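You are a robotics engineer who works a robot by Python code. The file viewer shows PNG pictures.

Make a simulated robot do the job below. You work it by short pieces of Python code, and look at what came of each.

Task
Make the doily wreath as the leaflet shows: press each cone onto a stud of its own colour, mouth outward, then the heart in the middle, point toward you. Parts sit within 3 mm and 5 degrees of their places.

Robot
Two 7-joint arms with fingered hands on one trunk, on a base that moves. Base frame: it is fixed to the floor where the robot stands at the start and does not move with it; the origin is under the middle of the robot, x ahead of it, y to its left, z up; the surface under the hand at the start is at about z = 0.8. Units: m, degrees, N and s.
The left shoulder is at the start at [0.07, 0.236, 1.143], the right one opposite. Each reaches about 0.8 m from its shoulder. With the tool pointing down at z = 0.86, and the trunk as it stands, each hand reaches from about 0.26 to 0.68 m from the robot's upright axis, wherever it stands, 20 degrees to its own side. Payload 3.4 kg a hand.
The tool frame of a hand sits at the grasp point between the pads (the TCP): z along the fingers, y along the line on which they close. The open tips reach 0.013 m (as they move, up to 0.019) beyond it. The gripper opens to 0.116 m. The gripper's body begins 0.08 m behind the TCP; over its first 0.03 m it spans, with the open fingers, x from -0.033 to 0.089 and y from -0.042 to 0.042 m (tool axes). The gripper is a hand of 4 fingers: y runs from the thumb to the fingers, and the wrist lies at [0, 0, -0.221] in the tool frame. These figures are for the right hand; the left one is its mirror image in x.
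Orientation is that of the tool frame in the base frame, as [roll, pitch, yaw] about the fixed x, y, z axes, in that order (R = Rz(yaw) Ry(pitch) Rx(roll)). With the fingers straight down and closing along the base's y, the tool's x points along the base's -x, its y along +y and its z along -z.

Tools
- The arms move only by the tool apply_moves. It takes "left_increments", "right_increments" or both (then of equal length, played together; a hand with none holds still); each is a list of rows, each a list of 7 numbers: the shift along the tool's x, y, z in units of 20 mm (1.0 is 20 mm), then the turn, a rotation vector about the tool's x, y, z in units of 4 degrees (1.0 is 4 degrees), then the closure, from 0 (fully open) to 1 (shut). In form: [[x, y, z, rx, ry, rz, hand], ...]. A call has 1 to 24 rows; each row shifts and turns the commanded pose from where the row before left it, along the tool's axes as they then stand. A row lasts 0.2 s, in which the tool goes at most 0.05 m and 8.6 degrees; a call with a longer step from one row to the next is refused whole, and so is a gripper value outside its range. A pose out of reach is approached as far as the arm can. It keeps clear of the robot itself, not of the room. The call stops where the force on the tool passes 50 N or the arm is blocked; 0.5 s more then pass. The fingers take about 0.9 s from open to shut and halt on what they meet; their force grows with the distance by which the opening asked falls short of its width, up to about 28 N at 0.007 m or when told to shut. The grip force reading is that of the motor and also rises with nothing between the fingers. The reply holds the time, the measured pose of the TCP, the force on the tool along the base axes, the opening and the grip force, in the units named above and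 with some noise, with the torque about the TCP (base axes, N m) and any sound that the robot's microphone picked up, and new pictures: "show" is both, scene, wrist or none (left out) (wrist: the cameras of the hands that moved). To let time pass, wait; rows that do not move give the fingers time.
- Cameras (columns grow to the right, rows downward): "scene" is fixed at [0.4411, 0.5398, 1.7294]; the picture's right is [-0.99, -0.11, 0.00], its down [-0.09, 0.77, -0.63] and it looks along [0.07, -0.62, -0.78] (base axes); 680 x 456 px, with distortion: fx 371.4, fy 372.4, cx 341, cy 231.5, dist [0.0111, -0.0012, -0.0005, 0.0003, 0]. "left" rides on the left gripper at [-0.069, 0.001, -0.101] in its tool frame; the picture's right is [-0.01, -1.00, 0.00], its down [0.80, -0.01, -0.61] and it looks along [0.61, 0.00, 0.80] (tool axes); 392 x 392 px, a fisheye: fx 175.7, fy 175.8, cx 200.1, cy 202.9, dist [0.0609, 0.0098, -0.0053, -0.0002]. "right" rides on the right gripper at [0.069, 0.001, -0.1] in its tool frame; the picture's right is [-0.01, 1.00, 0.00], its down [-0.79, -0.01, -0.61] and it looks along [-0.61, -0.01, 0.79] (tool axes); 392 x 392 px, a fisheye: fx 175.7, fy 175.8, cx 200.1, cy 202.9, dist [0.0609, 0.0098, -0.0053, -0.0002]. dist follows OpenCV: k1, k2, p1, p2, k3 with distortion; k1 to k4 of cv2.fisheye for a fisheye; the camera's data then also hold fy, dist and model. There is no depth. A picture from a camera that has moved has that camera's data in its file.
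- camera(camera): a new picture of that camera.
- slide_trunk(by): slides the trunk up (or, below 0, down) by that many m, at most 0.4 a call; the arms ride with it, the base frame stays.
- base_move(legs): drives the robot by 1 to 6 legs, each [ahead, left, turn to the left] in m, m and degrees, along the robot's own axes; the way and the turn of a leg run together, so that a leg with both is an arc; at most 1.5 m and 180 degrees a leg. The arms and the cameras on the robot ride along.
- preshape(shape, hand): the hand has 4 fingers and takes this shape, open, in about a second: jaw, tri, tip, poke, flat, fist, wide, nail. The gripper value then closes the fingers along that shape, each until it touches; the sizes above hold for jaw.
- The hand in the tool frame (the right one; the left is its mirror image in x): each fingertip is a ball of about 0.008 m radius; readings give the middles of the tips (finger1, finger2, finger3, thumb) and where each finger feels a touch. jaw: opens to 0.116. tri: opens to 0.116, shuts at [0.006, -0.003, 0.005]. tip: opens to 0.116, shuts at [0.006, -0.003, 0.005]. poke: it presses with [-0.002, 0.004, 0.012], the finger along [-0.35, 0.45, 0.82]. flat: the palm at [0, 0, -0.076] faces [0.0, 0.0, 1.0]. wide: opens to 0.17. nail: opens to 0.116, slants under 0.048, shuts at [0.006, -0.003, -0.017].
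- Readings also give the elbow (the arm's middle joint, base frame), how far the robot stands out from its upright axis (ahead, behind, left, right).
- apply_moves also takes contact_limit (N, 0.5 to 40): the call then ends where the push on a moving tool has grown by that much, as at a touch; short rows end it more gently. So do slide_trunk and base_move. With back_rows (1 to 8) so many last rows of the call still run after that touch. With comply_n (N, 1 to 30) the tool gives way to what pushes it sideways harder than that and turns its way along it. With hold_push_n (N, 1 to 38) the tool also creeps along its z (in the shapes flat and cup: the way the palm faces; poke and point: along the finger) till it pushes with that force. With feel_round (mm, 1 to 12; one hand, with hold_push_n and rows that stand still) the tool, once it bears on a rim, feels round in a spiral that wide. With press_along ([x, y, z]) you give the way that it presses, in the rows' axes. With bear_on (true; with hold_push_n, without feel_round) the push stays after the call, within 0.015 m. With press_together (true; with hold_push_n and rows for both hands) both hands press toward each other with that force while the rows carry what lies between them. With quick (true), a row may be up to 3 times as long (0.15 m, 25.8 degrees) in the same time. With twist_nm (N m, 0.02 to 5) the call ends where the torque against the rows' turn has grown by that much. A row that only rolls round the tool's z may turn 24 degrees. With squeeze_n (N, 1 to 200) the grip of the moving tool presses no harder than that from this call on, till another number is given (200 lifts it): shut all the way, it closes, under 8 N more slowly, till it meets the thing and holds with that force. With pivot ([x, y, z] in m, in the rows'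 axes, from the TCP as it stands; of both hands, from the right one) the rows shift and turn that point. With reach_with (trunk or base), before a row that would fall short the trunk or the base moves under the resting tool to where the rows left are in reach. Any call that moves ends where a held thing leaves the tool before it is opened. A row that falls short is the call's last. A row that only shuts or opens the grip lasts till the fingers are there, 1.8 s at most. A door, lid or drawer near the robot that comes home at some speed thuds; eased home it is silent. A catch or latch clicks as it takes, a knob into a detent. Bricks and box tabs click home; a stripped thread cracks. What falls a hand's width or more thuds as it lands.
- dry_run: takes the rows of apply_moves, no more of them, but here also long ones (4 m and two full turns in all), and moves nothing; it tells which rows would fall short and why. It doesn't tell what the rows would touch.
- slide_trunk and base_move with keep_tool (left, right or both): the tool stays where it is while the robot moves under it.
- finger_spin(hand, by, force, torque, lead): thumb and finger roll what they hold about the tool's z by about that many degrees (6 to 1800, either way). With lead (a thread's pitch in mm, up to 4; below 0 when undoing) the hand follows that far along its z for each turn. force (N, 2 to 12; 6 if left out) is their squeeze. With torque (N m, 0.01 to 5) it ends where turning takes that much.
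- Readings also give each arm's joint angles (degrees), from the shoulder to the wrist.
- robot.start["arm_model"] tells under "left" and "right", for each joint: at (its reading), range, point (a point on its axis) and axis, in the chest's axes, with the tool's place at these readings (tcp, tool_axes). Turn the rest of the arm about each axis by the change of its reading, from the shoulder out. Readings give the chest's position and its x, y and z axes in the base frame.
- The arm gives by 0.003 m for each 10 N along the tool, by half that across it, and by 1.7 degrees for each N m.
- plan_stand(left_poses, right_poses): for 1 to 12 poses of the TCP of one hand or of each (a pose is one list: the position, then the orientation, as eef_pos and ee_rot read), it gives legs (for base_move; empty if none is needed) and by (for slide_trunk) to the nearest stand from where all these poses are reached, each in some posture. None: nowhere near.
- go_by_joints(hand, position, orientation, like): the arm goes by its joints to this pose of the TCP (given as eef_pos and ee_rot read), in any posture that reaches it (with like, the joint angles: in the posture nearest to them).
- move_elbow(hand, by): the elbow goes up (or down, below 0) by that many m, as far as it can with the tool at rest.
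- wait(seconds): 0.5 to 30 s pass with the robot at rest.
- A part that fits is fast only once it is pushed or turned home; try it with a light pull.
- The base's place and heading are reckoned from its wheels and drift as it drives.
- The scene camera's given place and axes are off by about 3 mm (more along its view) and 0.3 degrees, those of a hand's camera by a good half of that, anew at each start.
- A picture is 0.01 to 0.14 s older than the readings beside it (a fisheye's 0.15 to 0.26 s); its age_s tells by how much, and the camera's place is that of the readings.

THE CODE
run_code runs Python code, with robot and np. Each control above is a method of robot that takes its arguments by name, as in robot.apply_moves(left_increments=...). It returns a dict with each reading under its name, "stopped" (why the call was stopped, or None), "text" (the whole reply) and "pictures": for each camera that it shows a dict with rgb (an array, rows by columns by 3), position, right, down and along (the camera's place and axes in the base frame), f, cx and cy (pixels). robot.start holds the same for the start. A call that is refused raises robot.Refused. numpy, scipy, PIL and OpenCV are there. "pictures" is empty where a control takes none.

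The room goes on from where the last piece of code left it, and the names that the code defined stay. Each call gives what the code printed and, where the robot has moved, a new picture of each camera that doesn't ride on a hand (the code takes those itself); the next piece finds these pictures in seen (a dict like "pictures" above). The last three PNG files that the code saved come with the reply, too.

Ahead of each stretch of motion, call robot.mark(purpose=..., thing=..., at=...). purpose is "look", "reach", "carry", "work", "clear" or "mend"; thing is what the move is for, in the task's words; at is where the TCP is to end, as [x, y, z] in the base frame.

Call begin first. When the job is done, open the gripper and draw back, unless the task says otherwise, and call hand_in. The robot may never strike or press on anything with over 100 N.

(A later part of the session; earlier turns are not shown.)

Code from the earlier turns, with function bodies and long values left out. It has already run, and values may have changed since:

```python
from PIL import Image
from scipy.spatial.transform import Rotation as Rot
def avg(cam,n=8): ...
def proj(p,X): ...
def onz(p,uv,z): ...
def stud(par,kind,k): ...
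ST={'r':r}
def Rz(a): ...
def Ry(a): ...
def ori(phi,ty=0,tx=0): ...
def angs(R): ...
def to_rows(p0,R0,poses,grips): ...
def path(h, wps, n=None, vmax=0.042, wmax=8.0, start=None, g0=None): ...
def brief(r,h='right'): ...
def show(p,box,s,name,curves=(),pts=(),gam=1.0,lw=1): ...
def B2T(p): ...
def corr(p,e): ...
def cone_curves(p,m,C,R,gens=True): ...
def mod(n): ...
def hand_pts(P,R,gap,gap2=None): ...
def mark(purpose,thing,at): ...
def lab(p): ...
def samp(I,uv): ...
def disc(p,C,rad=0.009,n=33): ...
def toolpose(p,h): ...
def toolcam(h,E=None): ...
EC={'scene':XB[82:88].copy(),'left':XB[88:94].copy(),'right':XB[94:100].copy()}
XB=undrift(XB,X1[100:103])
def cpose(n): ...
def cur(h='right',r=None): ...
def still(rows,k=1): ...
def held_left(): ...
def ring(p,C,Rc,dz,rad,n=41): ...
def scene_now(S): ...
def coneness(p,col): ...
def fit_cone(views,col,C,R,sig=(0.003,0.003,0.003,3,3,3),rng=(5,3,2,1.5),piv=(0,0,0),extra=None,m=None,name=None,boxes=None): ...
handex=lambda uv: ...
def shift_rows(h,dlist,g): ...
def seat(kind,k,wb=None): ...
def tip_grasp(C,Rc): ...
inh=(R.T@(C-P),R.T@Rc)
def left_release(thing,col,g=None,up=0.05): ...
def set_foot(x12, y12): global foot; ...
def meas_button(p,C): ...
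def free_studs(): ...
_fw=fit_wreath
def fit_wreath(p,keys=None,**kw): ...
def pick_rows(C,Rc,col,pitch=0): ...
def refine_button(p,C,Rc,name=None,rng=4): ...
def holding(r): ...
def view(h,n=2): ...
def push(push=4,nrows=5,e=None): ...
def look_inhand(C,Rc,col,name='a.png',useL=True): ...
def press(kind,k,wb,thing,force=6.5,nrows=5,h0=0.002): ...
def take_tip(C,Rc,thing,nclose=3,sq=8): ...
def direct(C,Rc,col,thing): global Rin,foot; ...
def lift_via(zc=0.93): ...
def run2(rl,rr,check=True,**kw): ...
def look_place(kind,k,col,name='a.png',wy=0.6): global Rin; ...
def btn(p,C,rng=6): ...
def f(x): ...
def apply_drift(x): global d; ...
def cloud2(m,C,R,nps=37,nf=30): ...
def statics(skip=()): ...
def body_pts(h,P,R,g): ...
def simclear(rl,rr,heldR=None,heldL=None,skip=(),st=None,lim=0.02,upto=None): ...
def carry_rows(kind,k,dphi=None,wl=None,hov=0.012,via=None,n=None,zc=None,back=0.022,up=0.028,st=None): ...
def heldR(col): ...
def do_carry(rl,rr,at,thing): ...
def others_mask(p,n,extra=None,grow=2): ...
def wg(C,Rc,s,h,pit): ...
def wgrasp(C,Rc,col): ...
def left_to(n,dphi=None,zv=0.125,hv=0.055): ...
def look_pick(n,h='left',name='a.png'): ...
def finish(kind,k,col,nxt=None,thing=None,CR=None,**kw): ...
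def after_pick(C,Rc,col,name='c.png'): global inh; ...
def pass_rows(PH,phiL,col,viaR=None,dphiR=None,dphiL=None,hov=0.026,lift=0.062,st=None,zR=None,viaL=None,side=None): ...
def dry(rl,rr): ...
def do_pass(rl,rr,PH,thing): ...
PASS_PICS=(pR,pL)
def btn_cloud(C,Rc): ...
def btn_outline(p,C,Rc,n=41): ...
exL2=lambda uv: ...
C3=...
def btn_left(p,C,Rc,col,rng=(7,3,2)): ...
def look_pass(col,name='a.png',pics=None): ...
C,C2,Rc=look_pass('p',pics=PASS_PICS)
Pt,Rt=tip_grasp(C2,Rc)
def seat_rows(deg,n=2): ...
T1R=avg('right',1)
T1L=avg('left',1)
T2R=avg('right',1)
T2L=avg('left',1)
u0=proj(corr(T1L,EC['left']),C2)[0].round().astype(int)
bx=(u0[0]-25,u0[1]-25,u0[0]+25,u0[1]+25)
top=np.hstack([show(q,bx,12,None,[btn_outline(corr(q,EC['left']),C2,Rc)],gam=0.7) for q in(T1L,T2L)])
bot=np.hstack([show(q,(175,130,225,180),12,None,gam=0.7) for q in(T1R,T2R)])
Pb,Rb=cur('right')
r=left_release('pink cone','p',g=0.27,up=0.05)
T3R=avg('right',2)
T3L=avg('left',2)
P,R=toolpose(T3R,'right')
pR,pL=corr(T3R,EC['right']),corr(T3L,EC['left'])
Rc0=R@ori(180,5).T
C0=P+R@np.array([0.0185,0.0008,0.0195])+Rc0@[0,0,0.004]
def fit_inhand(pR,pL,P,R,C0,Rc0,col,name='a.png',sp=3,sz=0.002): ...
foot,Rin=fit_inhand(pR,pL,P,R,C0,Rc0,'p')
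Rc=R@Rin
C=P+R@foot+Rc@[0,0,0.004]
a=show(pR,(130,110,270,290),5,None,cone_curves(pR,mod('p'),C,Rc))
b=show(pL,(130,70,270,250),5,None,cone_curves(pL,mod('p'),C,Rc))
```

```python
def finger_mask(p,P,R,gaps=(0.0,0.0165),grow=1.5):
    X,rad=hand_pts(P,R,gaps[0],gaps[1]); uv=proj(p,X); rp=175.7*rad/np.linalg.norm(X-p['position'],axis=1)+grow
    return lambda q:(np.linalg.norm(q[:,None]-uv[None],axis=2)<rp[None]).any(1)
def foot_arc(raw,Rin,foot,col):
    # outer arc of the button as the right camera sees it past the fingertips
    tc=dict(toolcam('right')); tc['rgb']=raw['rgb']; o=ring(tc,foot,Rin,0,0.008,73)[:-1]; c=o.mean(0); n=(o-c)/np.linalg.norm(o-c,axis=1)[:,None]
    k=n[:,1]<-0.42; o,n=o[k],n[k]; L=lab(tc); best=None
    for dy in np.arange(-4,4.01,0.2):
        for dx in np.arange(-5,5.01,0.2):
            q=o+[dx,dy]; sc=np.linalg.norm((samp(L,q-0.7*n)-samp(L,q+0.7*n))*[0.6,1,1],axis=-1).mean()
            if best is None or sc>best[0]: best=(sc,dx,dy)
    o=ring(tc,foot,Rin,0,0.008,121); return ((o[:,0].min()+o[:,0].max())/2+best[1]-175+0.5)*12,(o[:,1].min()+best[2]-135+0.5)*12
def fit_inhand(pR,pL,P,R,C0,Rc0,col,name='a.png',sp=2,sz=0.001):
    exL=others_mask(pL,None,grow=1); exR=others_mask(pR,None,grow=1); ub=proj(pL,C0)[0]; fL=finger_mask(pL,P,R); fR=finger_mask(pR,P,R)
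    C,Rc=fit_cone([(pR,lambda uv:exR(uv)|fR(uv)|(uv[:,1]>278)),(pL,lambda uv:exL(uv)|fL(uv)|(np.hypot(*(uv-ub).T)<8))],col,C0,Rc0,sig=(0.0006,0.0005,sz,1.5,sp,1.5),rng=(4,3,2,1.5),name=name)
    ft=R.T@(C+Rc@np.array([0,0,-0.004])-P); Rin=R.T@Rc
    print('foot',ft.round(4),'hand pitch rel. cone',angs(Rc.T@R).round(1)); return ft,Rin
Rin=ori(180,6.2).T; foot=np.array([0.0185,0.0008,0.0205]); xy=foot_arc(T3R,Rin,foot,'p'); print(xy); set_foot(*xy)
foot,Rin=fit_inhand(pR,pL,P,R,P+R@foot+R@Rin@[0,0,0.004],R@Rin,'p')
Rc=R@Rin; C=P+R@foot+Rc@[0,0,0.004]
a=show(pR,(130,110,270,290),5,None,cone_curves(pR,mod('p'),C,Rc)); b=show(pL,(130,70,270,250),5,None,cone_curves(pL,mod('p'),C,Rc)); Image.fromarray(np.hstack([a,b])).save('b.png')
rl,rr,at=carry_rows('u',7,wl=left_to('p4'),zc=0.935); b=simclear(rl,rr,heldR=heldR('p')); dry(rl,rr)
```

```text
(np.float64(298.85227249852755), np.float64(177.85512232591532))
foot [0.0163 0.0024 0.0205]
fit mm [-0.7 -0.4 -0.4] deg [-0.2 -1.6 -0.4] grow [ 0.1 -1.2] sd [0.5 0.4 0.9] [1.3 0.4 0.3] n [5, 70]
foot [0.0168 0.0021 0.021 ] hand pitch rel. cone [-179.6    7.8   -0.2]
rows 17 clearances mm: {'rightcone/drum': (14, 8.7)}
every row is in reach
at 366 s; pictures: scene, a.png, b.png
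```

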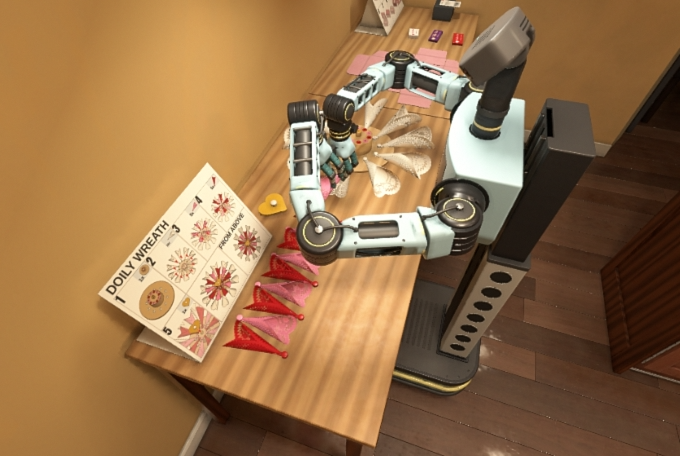

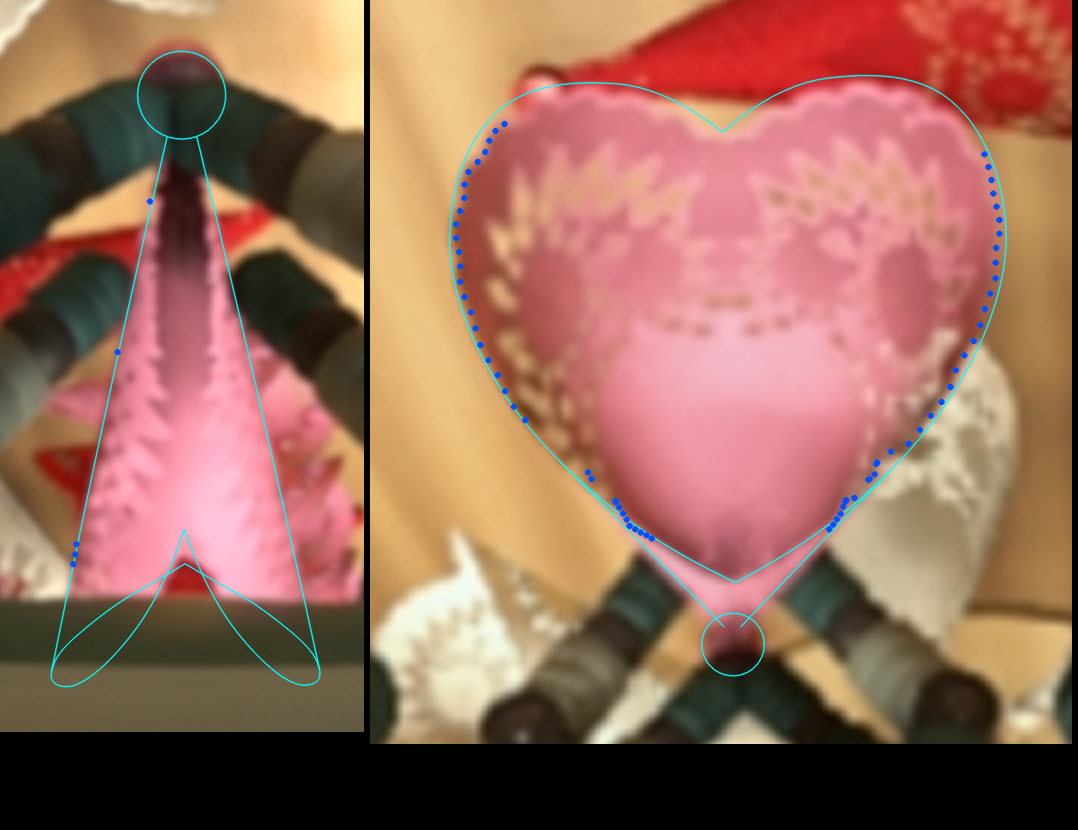

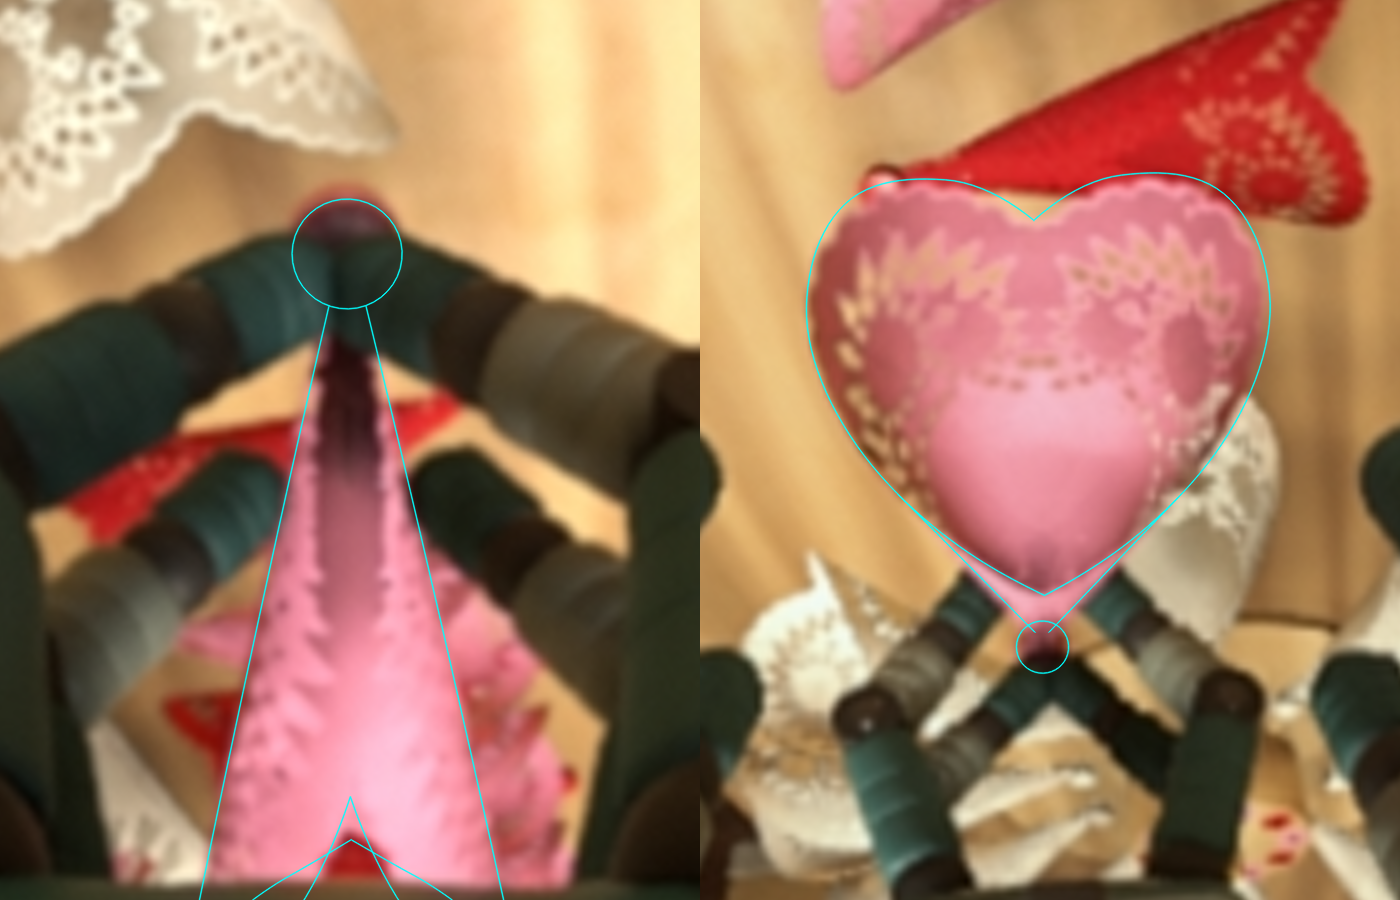

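```python
Rin=ori(180,6.2).T; foot=np.array([0.0185,0.0008,0.0205]); set_foot(298,146)
foot,Rin=fit_inhand(pR,pL,P,R,P+R@foot+R@Rin@[0,0,0.004],R@Rin,'p',name='b.png')
a_=angs(Rin); print(a_)
Rin=ori(a_[0],np.clip(a_[1],5.8,6.8),0.5*a_[2]).T
rl,rr,at=carry_rows('u',7,wl=left_to('p4'),zc=0.935)
r=do_carry(rl,rr,at,'pink cone'); print(r['right_touch'])
def look_up(k,col,name='a.png',keys=None):
    global Rin
    raw=avg('right',2); p=corr(raw,EC['right']); P,R=toolpose(raw,'right'); LAST['raw']=raw
    keys=keys or [q for q in free_studs() if q!=f'U{k}']+['C0']
    try: wb=_fw(p,keys=keys,maxv=170)
    except Exception as e: print('wreath fit failed',e); wb=XB[74:82].copy()
    Rc=R@Rin; C=P+R@foot+Rc@np.array([0,0,0.004]); fR=finger_mask(p,P,R)
    C2,R2=fit_cone([(p,lambda uv:fR(uv)|(uv[:,1]>278))],col,C,Rc,sig=(0.0002,0.0004,0.0002,0.1,0.1,1.5),rng=(3,2))
    LAST['dyaw']=Rot.from_matrix(Rc.T@R2).as_euler('ZYX',degrees=True)[0]
    F=P+R@foot; S=stud(wb,'u',k); e=Rot.from_matrix(seat('u',k,wb)[1].T@R@Rin).as_euler('ZYX',degrees=True)
    print('foot-stud mm',((F-S)*1e3).round(1),'angle err (yaw,pitch,roll)',e.round(1),'dyaw seen',LAST['dyaw'].round(2))
    a=show(p,(65,0,335,290),3,None,[disc(p,stud(wb,'u',i),0.0095) for i in range(10)]+[disc(p,stud(wb,'c',0),0.0095)]+cone_curves(p,mod(col),C2,R2)[2:]); a=np.pad(a,((0,1080-a.shape[0]),(0,0),(0,0)))
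    tc=dict(toolcam('right')); tc['rgb']=raw['rgb']
    im=show(tc,(175,135,220,180),12,None,gam=0.6); im2=show(tc,(175,135,220,180),12,None,[(ring(tc,foot,Rin,0,0.008),(255,255,0)),(ring(tc,foot,Rin,0.0068,0.0074),(0,255,255))],gam=0.6)
    o=ring(tc,foot,Rin,0,0.008,121); print('foot arc now at',(((o[:,0].min()+o[:,0].max())/2-175+0.5)*12).round(),((o[:,1].min()-135+0.5)*12).round())
    Image.fromarray(np.hstack([np.vstack([im,im2]),a])).save(name)
    return wb
LAST={}
wb=look_up(7,'p')
```

```text
foot [0.0183 0.0024 0.0205]
fit mm [ 0.  -0.2 -0.6] deg [ 0.1 -0.8 -0.4] grow [-0.1 -0.7] sd [0.5 0.4 0.9] [1.3 0.4 0.3] n [4, 70]
foot [0.0182 0.0022 0.021 ] hand pitch rel. cone [-179.6    7.     0.1]
[-179.58242472   -6.99146759    0.12940807]
t 370.2 qR [83.0, 61.8, -87.1, 104.5, 83.0, -92.7, -119.2] qL [64.9, 95.6, -72.6, 116.5, -96.7, 69.2, 112.1]
[None, [-0.0202, 0.0122, 0.0037], [-0.0205, -0.0101, 0.0035], None]
wreath shift [ 2.45 -1.45 -0.65  0.04] used ['U0', 'U1', 'U2', 'U3', 'U4', 'U5', 'U6', 'U8', 'U9', 'C0'] res [0.  0.1 0.1 0.2 0.1 0.  0.1 0.  0.2 0.9]
fit mm [ 0.  -0.3  0. ] deg [ 0.  -0.   0.3] grow [-0.6] sd [0.2 0.3 0.2] [0.1 0.1 0.2] n [49]
foot-stud mm [-0.1  0.6 12.7] angle err (yaw,pitch,roll) [-0.   0.1  0.1] dyaw seen 0.26
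foot arc now at 295.0 146.0
at 370 s; pictures: scene, b.png, a.png
```

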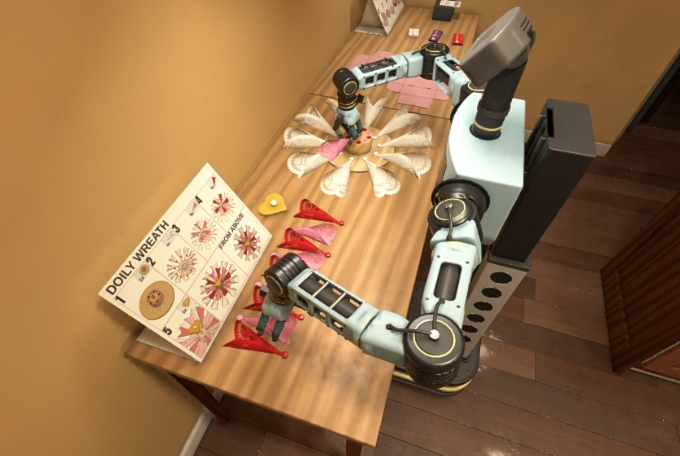

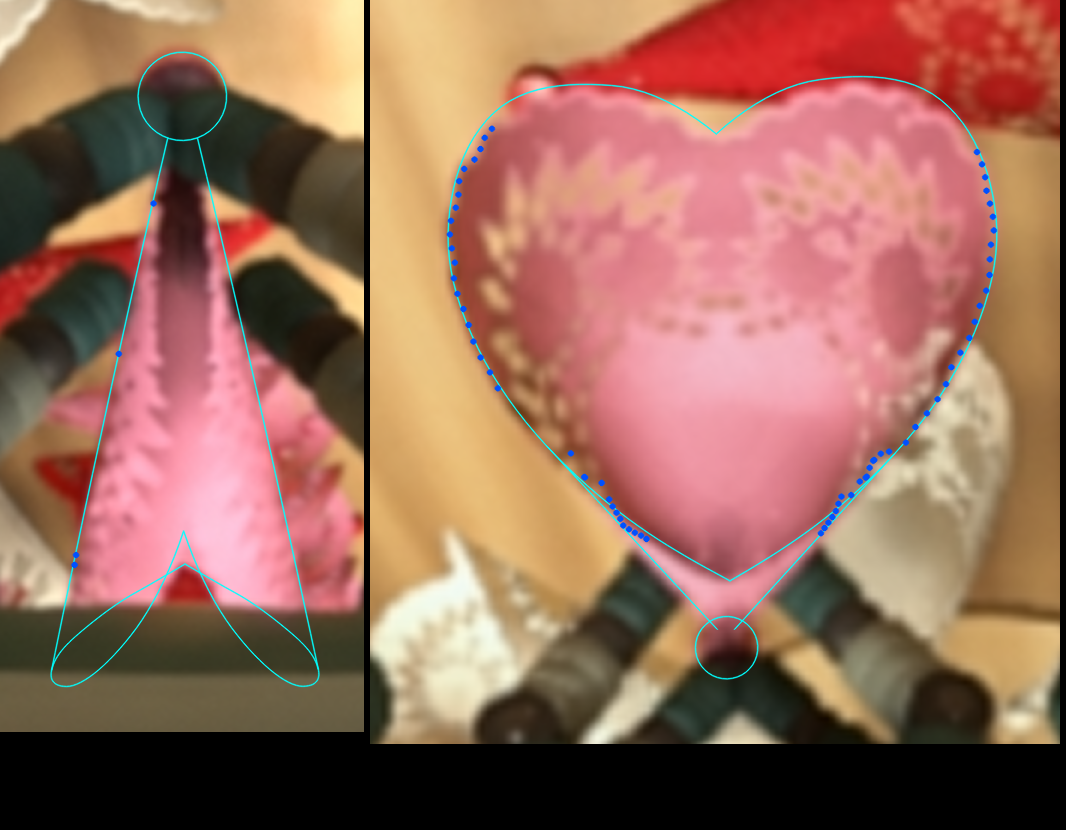

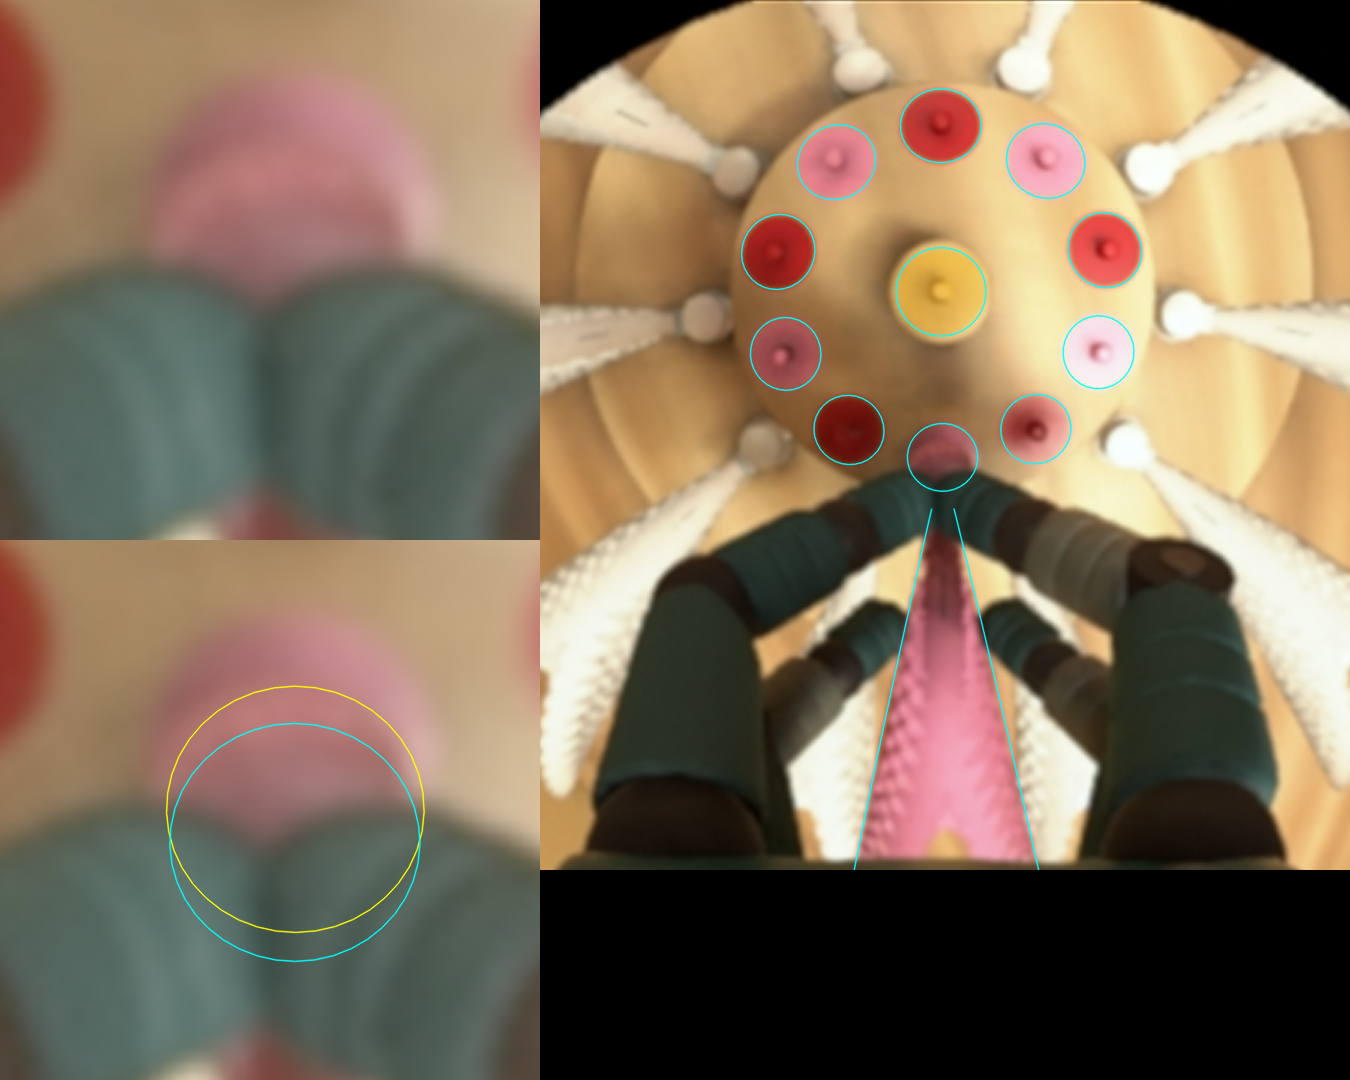

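```python
set_foot(284,143); Rin=Rin@Rz(0.4)
ok,wb=press('u',7,wb,'pink cone'); print(ok); brief(ST['r'])
raw=avg('right',2); p=corr(raw,EC['right']); P,R=toolpose(raw,'right'); w2=fit_wreath(p,wb=wb,maxv=140)
print('stud in tool',(R.T@(stud(w2,'u',7)-P)).round(4),'hand',angs(R).round(1),'want yaw',w2[2]+36*7-180-360)
Sx=scene_now(avg('scene',3)); C_,R_=seat('u',7,w2); c=proj(Sx,C_)[0].astype(int)
a=show(p,(100,110,300,300),4,None,cone_curves(p,mod('p'),C_,R_)); b=show(Sx,(c[0]-50,c[1]-38,c[0]+26,c[1]+38),10,None,cone_curves(Sx,mod('p'),C_,R_)); Image.fromarray(np.hstack([a,b])).save('a.png')
```

```text
foot [0.0184 0.0015 0.021 ]
wreath shift [-0.36  0.64 -1.59  0.03] used ['U0', 'U1', 'U2', 'U3', 'U4', 'U5', 'U9'] res [0.1 0.1 0.1 0.1 0.  0.1 0.1]
before press: stud-foot [ 0.7 -0.2 -4.4] F [0.6, -1.2, 1.4]
['right_contact_force: [0.7, -1.4, 6.3]', 'right_mean force: [0.66, -1.6, 5.21]', 'right_touch: [-, [-0.0203, 0.0122, 0.0039], [-0.0197, -0.0098, 0.004], [0.0191, -0.0043, 0.008]]']
False
t 372.2 stopped None pos [0.5376, -0.5656, 0.881] ang [-119.7    5.6    0.4] F [0.7, -1.4, 6.3] T [-0.14, 0.08, 0.02] gap 0.0113 gf 8.2
   tips [[0.019, 0.0056, 0.001], [-0.0187, 0.0167, 0.0048], [-0.0189, -0.0157, 0.005], [0.0182, -0.0078, 0.0024]] q [81.8, 61.9, -87.5, 104.5, 82.0, -91.2, -118.7] base [0.1418, -0.1814, -11.1]
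   >> right_mean force: [0.66, -1.6, 5.21]
   >> right_touch: [-, [-0.0203, 0.0122, 0.0039], [-0.0197, -0.0098, 0.004], [0.0191, -0.0043, 0.008]]
   >> right joints allow a turn about the tool's z of: [290.0, -50.0]
wreath shift [-0.35  0.04  1.24  0.01] used ['U0', 'U1', 'U2', 'U3', 'U4', 'U5', 'U9'] res [0.1 0.1 0.1 0.1 0.  0.2 0. ]
stud in tool [0.018  0.0014 0.0237] hand [-119.8    5.7    0.3] want yaw -119.58356198364959
at 372 s; pictures: scene, a.png
```

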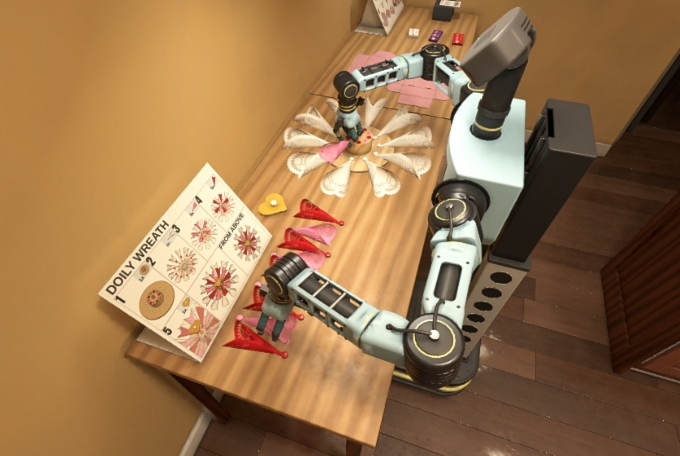

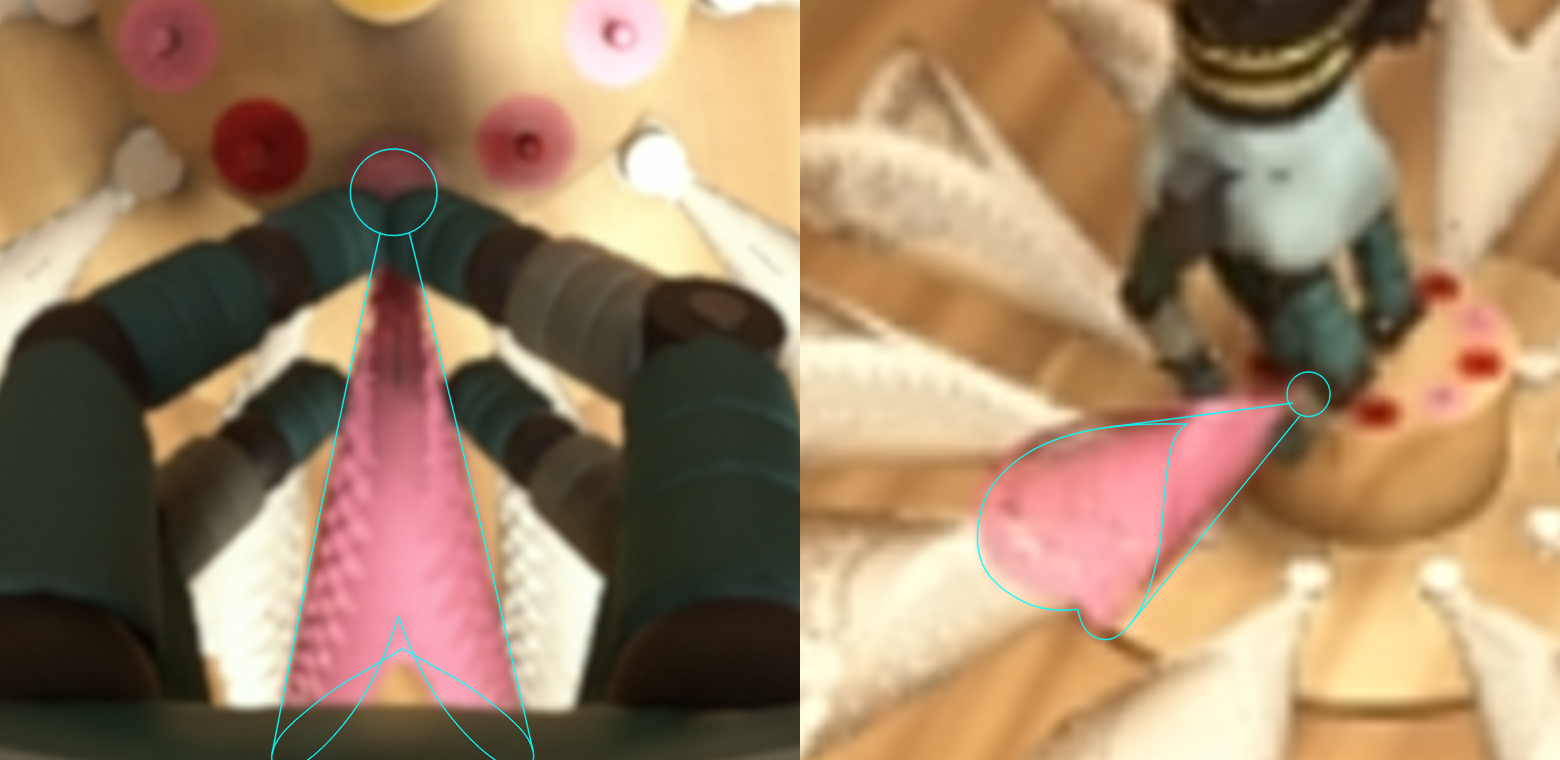

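```python
P,R=cur('right'); mark('work','pink cone',P-[0,0,0.002])
r=push(8.5,5); brief(r)
raw=avg('right',2); p=corr(raw,EC['right']); P,R=toolpose(raw,'right'); w2=fit_wreath(p,wb=wb,maxv=140)
print('stud in tool',(R.T@(stud(w2,'u',7)-P)).round(4),'hand',angs(R).round(1))
C_,R_=seat('u',7,w2); tc=dict(toolcam('right')); tc['rgb']=raw['rgb']
a=show(p,(100,110,300,300),4,None,cone_curves(p,mod('p'),C_,R_)); b=show(tc,(175,130,222.5,177.5),16,None,gam=0.5); Image.fromarray(np.hstack([a[:752],b])).save('a.png')
```

```text
** heard: snap
['right_contact_force: [0.1, -1.1, 7.8]', 'right_mean force: [0.35, -1.6, 3.78]', 'right_touch: [[0.0186, 0.0036, 0.0072], [-0.0195, 0.0113, 0.0039], [-0.0194, -0.0116, 0.0036], [0.0192, -0.0052, 0.0075]]', 'heard: snap']
t 373.4 stopped None pos [0.539, -0.5655, 0.8797] ang [-119.8    5.7    0.3] F [0.1, -1.1, 7.8] T [-0.08, 0.08, 0.03] gap 0.0114 gf 8.1
   tips [[0.019, 0.0056, 0.001], [-0.0194, 0.017, 0.0041], [-0.0189, -0.0157, 0.005], [0.0182, -0.0078, 0.0024]] q [81.5, 61.8, -87.6, 104.2, 81.9, -90.7, -118.9] base [0.1418, -0.1814, -11.1]
   >> right_mean force: [0.35, -1.6, 3.78]
   >> right_touch: [[0.0186, 0.0036, 0.0072], [-0.0195, 0.0113, 0.0039], [-0.0194, -0.0116, 0.0036], [0.0192, -0.0052, 0.0075]]
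   >> right joints allow a turn about the tool's z of: [290.0, -50.0]
   >> heard: snap
wreath shift [ 0.09  0.36  2.2  -0.01] used ['U0', 'U1', 'U2', 'U3', 'U4', 'U5', 'U9'] res [0.1 0.1 0.  0.1 0.1 0.1 0.1]
stud in tool [0.0181 0.0017 0.0205] hand [-119.7    5.7    0.3]
at 373 s; pictures: scene, a.png
```

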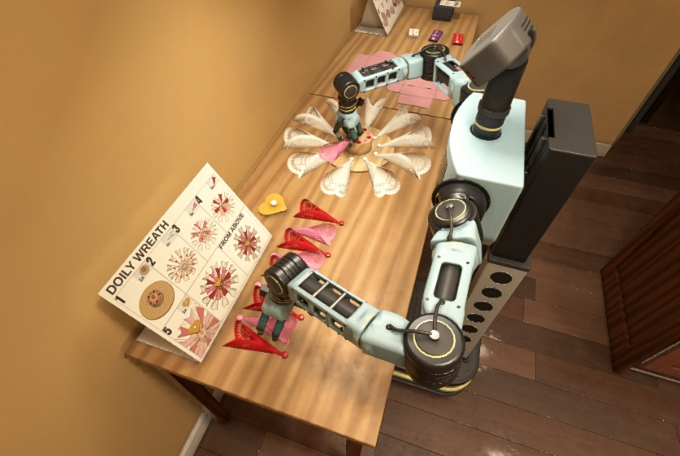

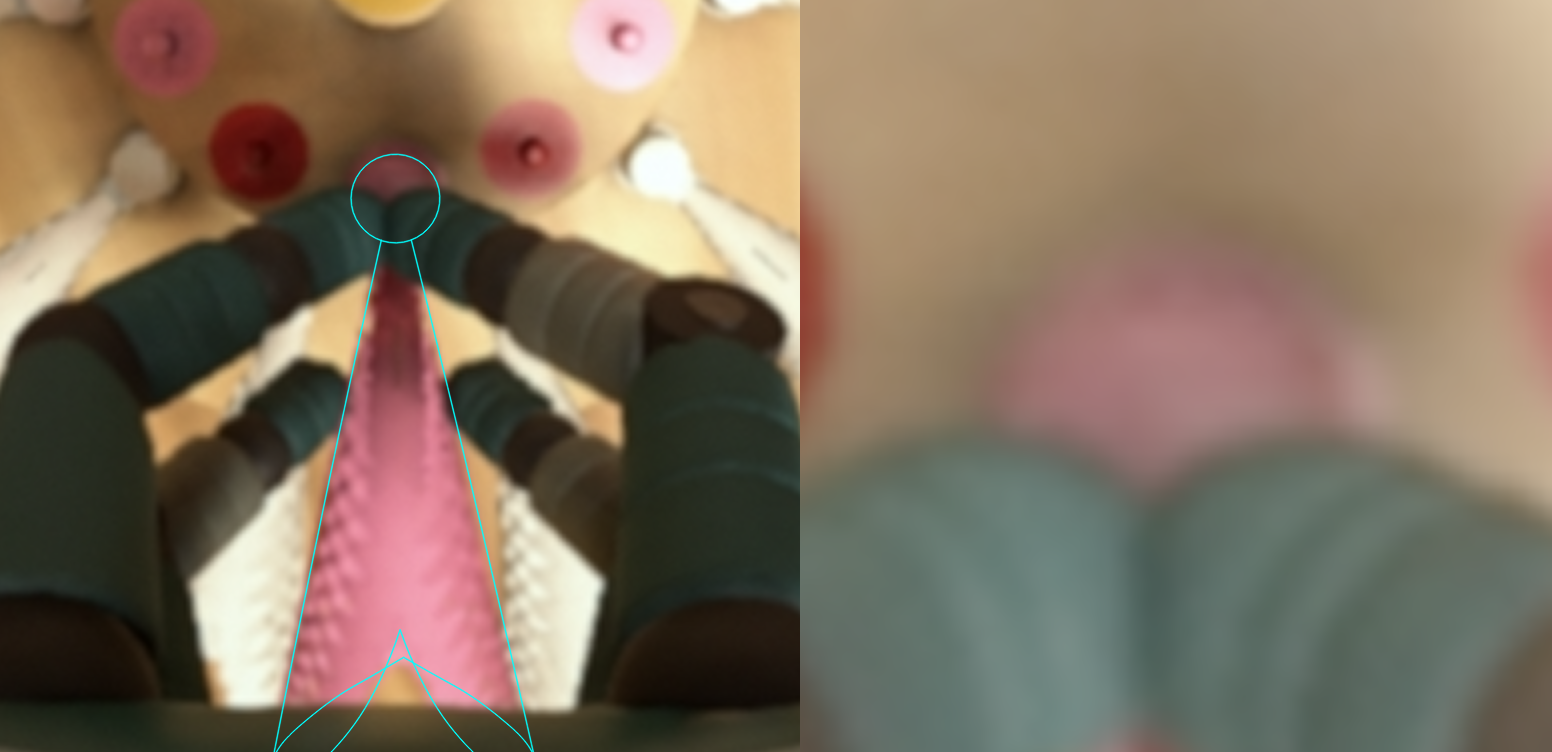

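```python
def release_rows(up=0.08,g=0.68,g1=0.8):
    P,R=cur('right'); a=angs(R)
    rows=shift_rows('right',[[0,0,0.0025],[0,0,0.002]],g1)
    rows+=path('right',[(P+[0,0,0.016],a,g1),(P+[0,0,0.035],a,g),(P+[0,0,up],[a[0],a[1]*0.5,0],g)],n=6,start=(P+[0,0,0.0025],R),g0=g1)[0]
    return rows,P+[0,0,up]
def after_pick(C,Rc,col,name='c.png'):
    global inh
    P,R=cur('left'); p=view('left'); pv=(0.11,0,0.03); ex0=others_mask(p,None,grow=0)
    uL,b=btn_left(p,C,Rc,col,rng=(3,)); ex=lambda uv:ex0(uv)|(np.hypot(*(uv-uL).T)<15)
    C1,R1=fit_cone([(p,ex)],col,C,Rc,sig=(0.002,0.003,0.001,1,0.7,3),rng=(5,3,2,1.5),piv=pv,name=name,extra=lambda Cn,Rn:(proj(p,Cn)[0]-uL)/[0.5,0.5])
    print('button',np.round(b,2)); inh=(R.T@(C1-P),R.T@R1); print('in left',inh[0].round(4),'gf',ST['r']['left_grip_force'],ST['r'].get('left_touch'))
def check_placed(kind,k,col,name='b.png',wb=None):
    p=view('right',5); w2=_fw(p,keys=free_studs()+['C0'],wb=wb,maxv=170); C,Rc=seat(kind,k,w2)
    uv,o,dr,e=meas_button(p,C)
    d_=Rc.T@(onz(p,uv,C[2]+0.003)[0]-C); print('button off seat mm (radial, side)',(d_[:2]*1e3).round(1))
    fR=finger_mask(p,*cur('right'),gaps=(0.037,0.037)); Sx=scene_now(avg('scene',4)); LAST['chk']=(p,w2)
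    fit_cone([(p,lambda uv:fR(uv)|handex(uv))],col,C,Rc,sig=(0.0005,0.0005,0.0003,3,3,3),rng=(4,2,1.5),name=name)
CR=look_pick('p4'); rl,Pg=pick_rows(*CR,'p'); rr,Pu=release_rows(); b=simclear(rl[:6],rr,skip=('p4',),upto=6)
finish('u',7,'p','p4','pink cone',CR=CR)
```

```text
fit mm [ 1.3 -1.5  0.1] deg [ 0.2 -0.1 -0.1] grow [0.1] sd [0.4 0.3 0.6] [0.3 0.2 0.2] n [118]
rows 8 clearances mm: {'left/r5': (4, 4.7), 'left/r4': (4, 4.7), 'right/drum': (9, 0.0), 'left/p3': (13, 4.7)}
t 376.2 elbows [0.2636, -0.6837, 1.1435] [0.3221, 0.3055, 1.1452] q7 -120.4 114.0
fit mm [ 1.  -1.3 -2.3] deg [2.3 0.6 0.1] grow [-1.3] sd [0.5 0.2 0.6] [0.6 0.3 0.3] n [73]
button [ 6.91 -0.25 -0.75]
in left [ 0.1102 -0.001   0.0636] gf 5.2 [None, [0.0149, 0.0271, 0.0075], [0.0163, -0.0286, 0.0068], None]
wreath shift [-2.09  0.98  0.41 -0.12] used ['U0', 'U1', 'U2', 'U3', 'U4', 'U5', 'U6', 'U8', 'U9', 'C0'] res [0.1 0.2 0.1 0.2 0.1 0.1 0.1 0.2 0.1 0.3]
button off seat mm (radial, side) [-1.   0.1]
fit mm [ 0.9 -0.1  0.2] deg [ 1.7 -1.3 -0.1] grow [-0.2] sd [0.4 0.2 0.3] [0.6 0.3 0.2] n [147]
at 376 s; pictures: scene, a.png, c.png, b.png
```

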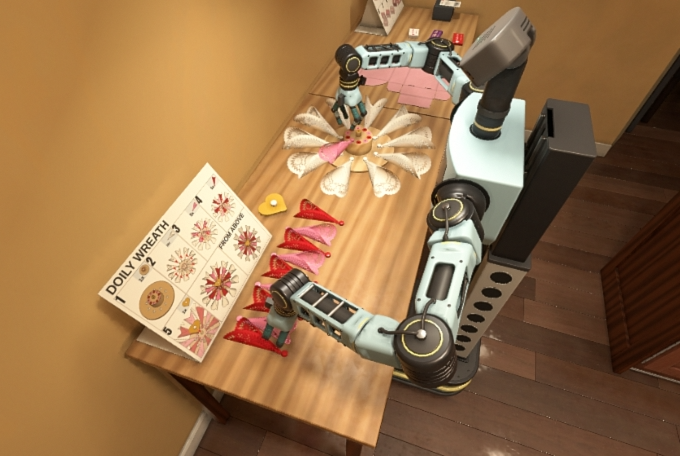

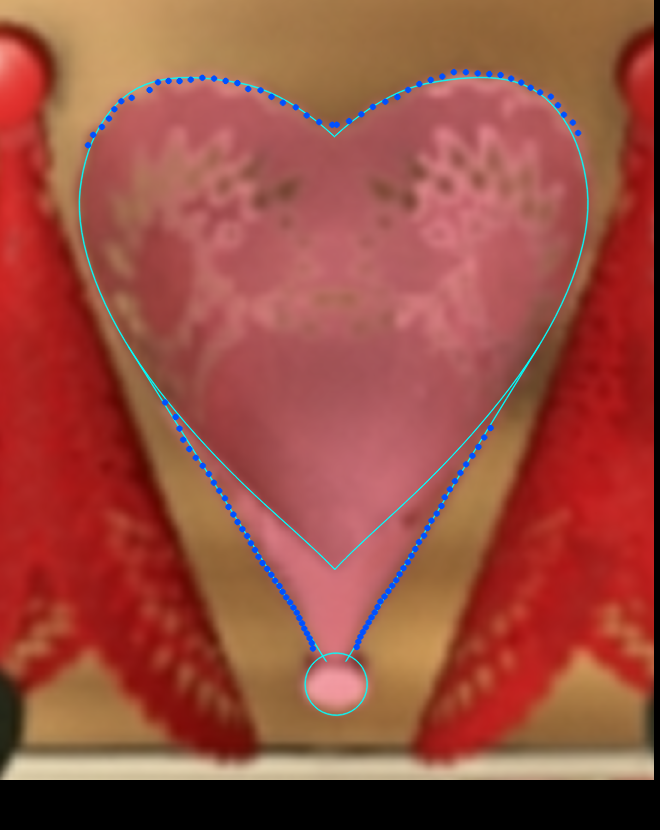

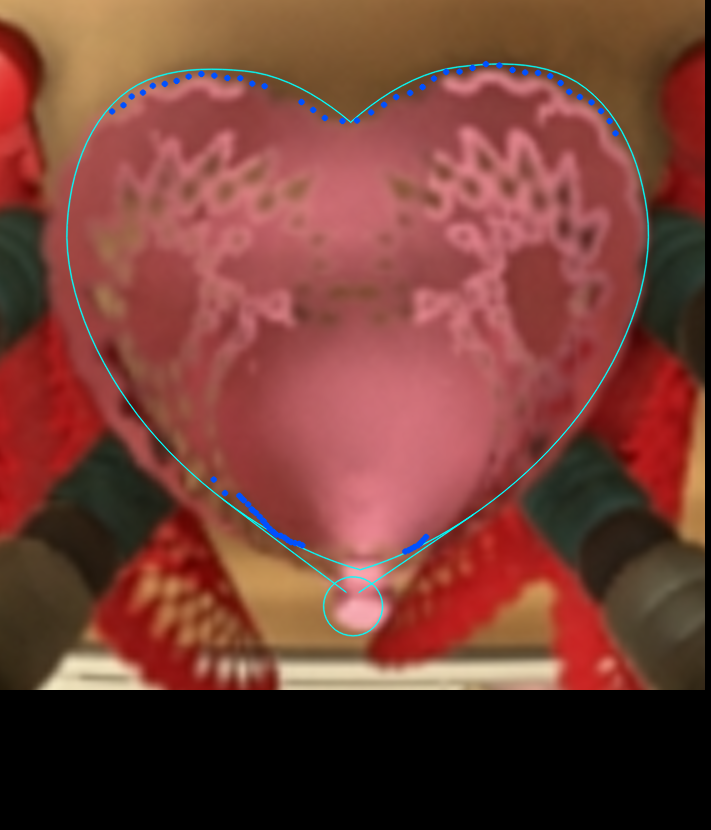

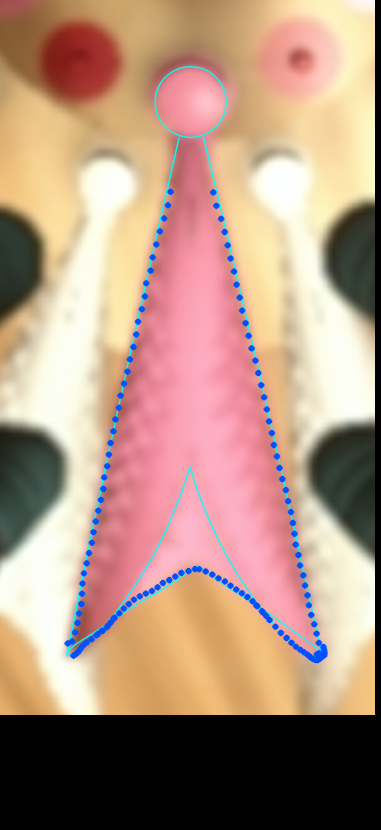

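```python
p=view('left',4); show(p,(0,60,392,300),4,'a.png',[c for n in('r5','r4','p3') for c in cone_curves(p,mod(n),*cpose(n))])
Sx=scene_now(avg('scene',6)); show(Sx,(205,255,325,375),9,'b.png',[c for n in('r5','r4','p3') for c in cone_curves(Sx,mod(n),*cpose(n))])
brief(ST['r'],'left'); print(ST['r']['left_touch']); print(cur('left')[0]-Pg, B2T(*Pg[:2]) if callable(B2T) else '')
```

```text
t 376.2 stopped None pos [0.6365, 0.1566, 0.8385] ang [-11.7  14.3  -0.2] F [-0.4, -0.5, 0.0] T [0.0, 0.04, -0.01] gap 0.0645 gf 5.2
   tips [[-0.0191, 0.0443, 0.0051], [0.019, 0.0332, 0.0053], [0.0184, -0.0328, 0.0051], [-0.0189, -0.043, 0.0053]] q [59.3, 93.5, -77.1, 114.6, -101.8, 59.7, 114.0] base [0.1418, -0.1814, -11.1]
   >> right_mean force: [-0.07, 0.09, -0.07]
   >> left joints allow a turn about the tool's z of: [280.0, -50.0]
   >> right joints allow a turn about the tool's z of: [290.0, -50.0]
[None, [0.0149, 0.0271, 0.0075], [0.0163, -0.0286, 0.0068], None]
Traceback (most recent call last):
  File "code103", line 3, in <module>
    brief(ST['r'],'left'); print(ST['r']['left_touch']); print(cur('left')[0]-Pg, B2T(*Pg[:2]) if callable(B2T) else '')
                                                                                  ~~~^^^^^^^^^
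TypeError: B2T() takes 1 positional argument but 2 were given
at 376 s; pictures: a.png, b.png
```

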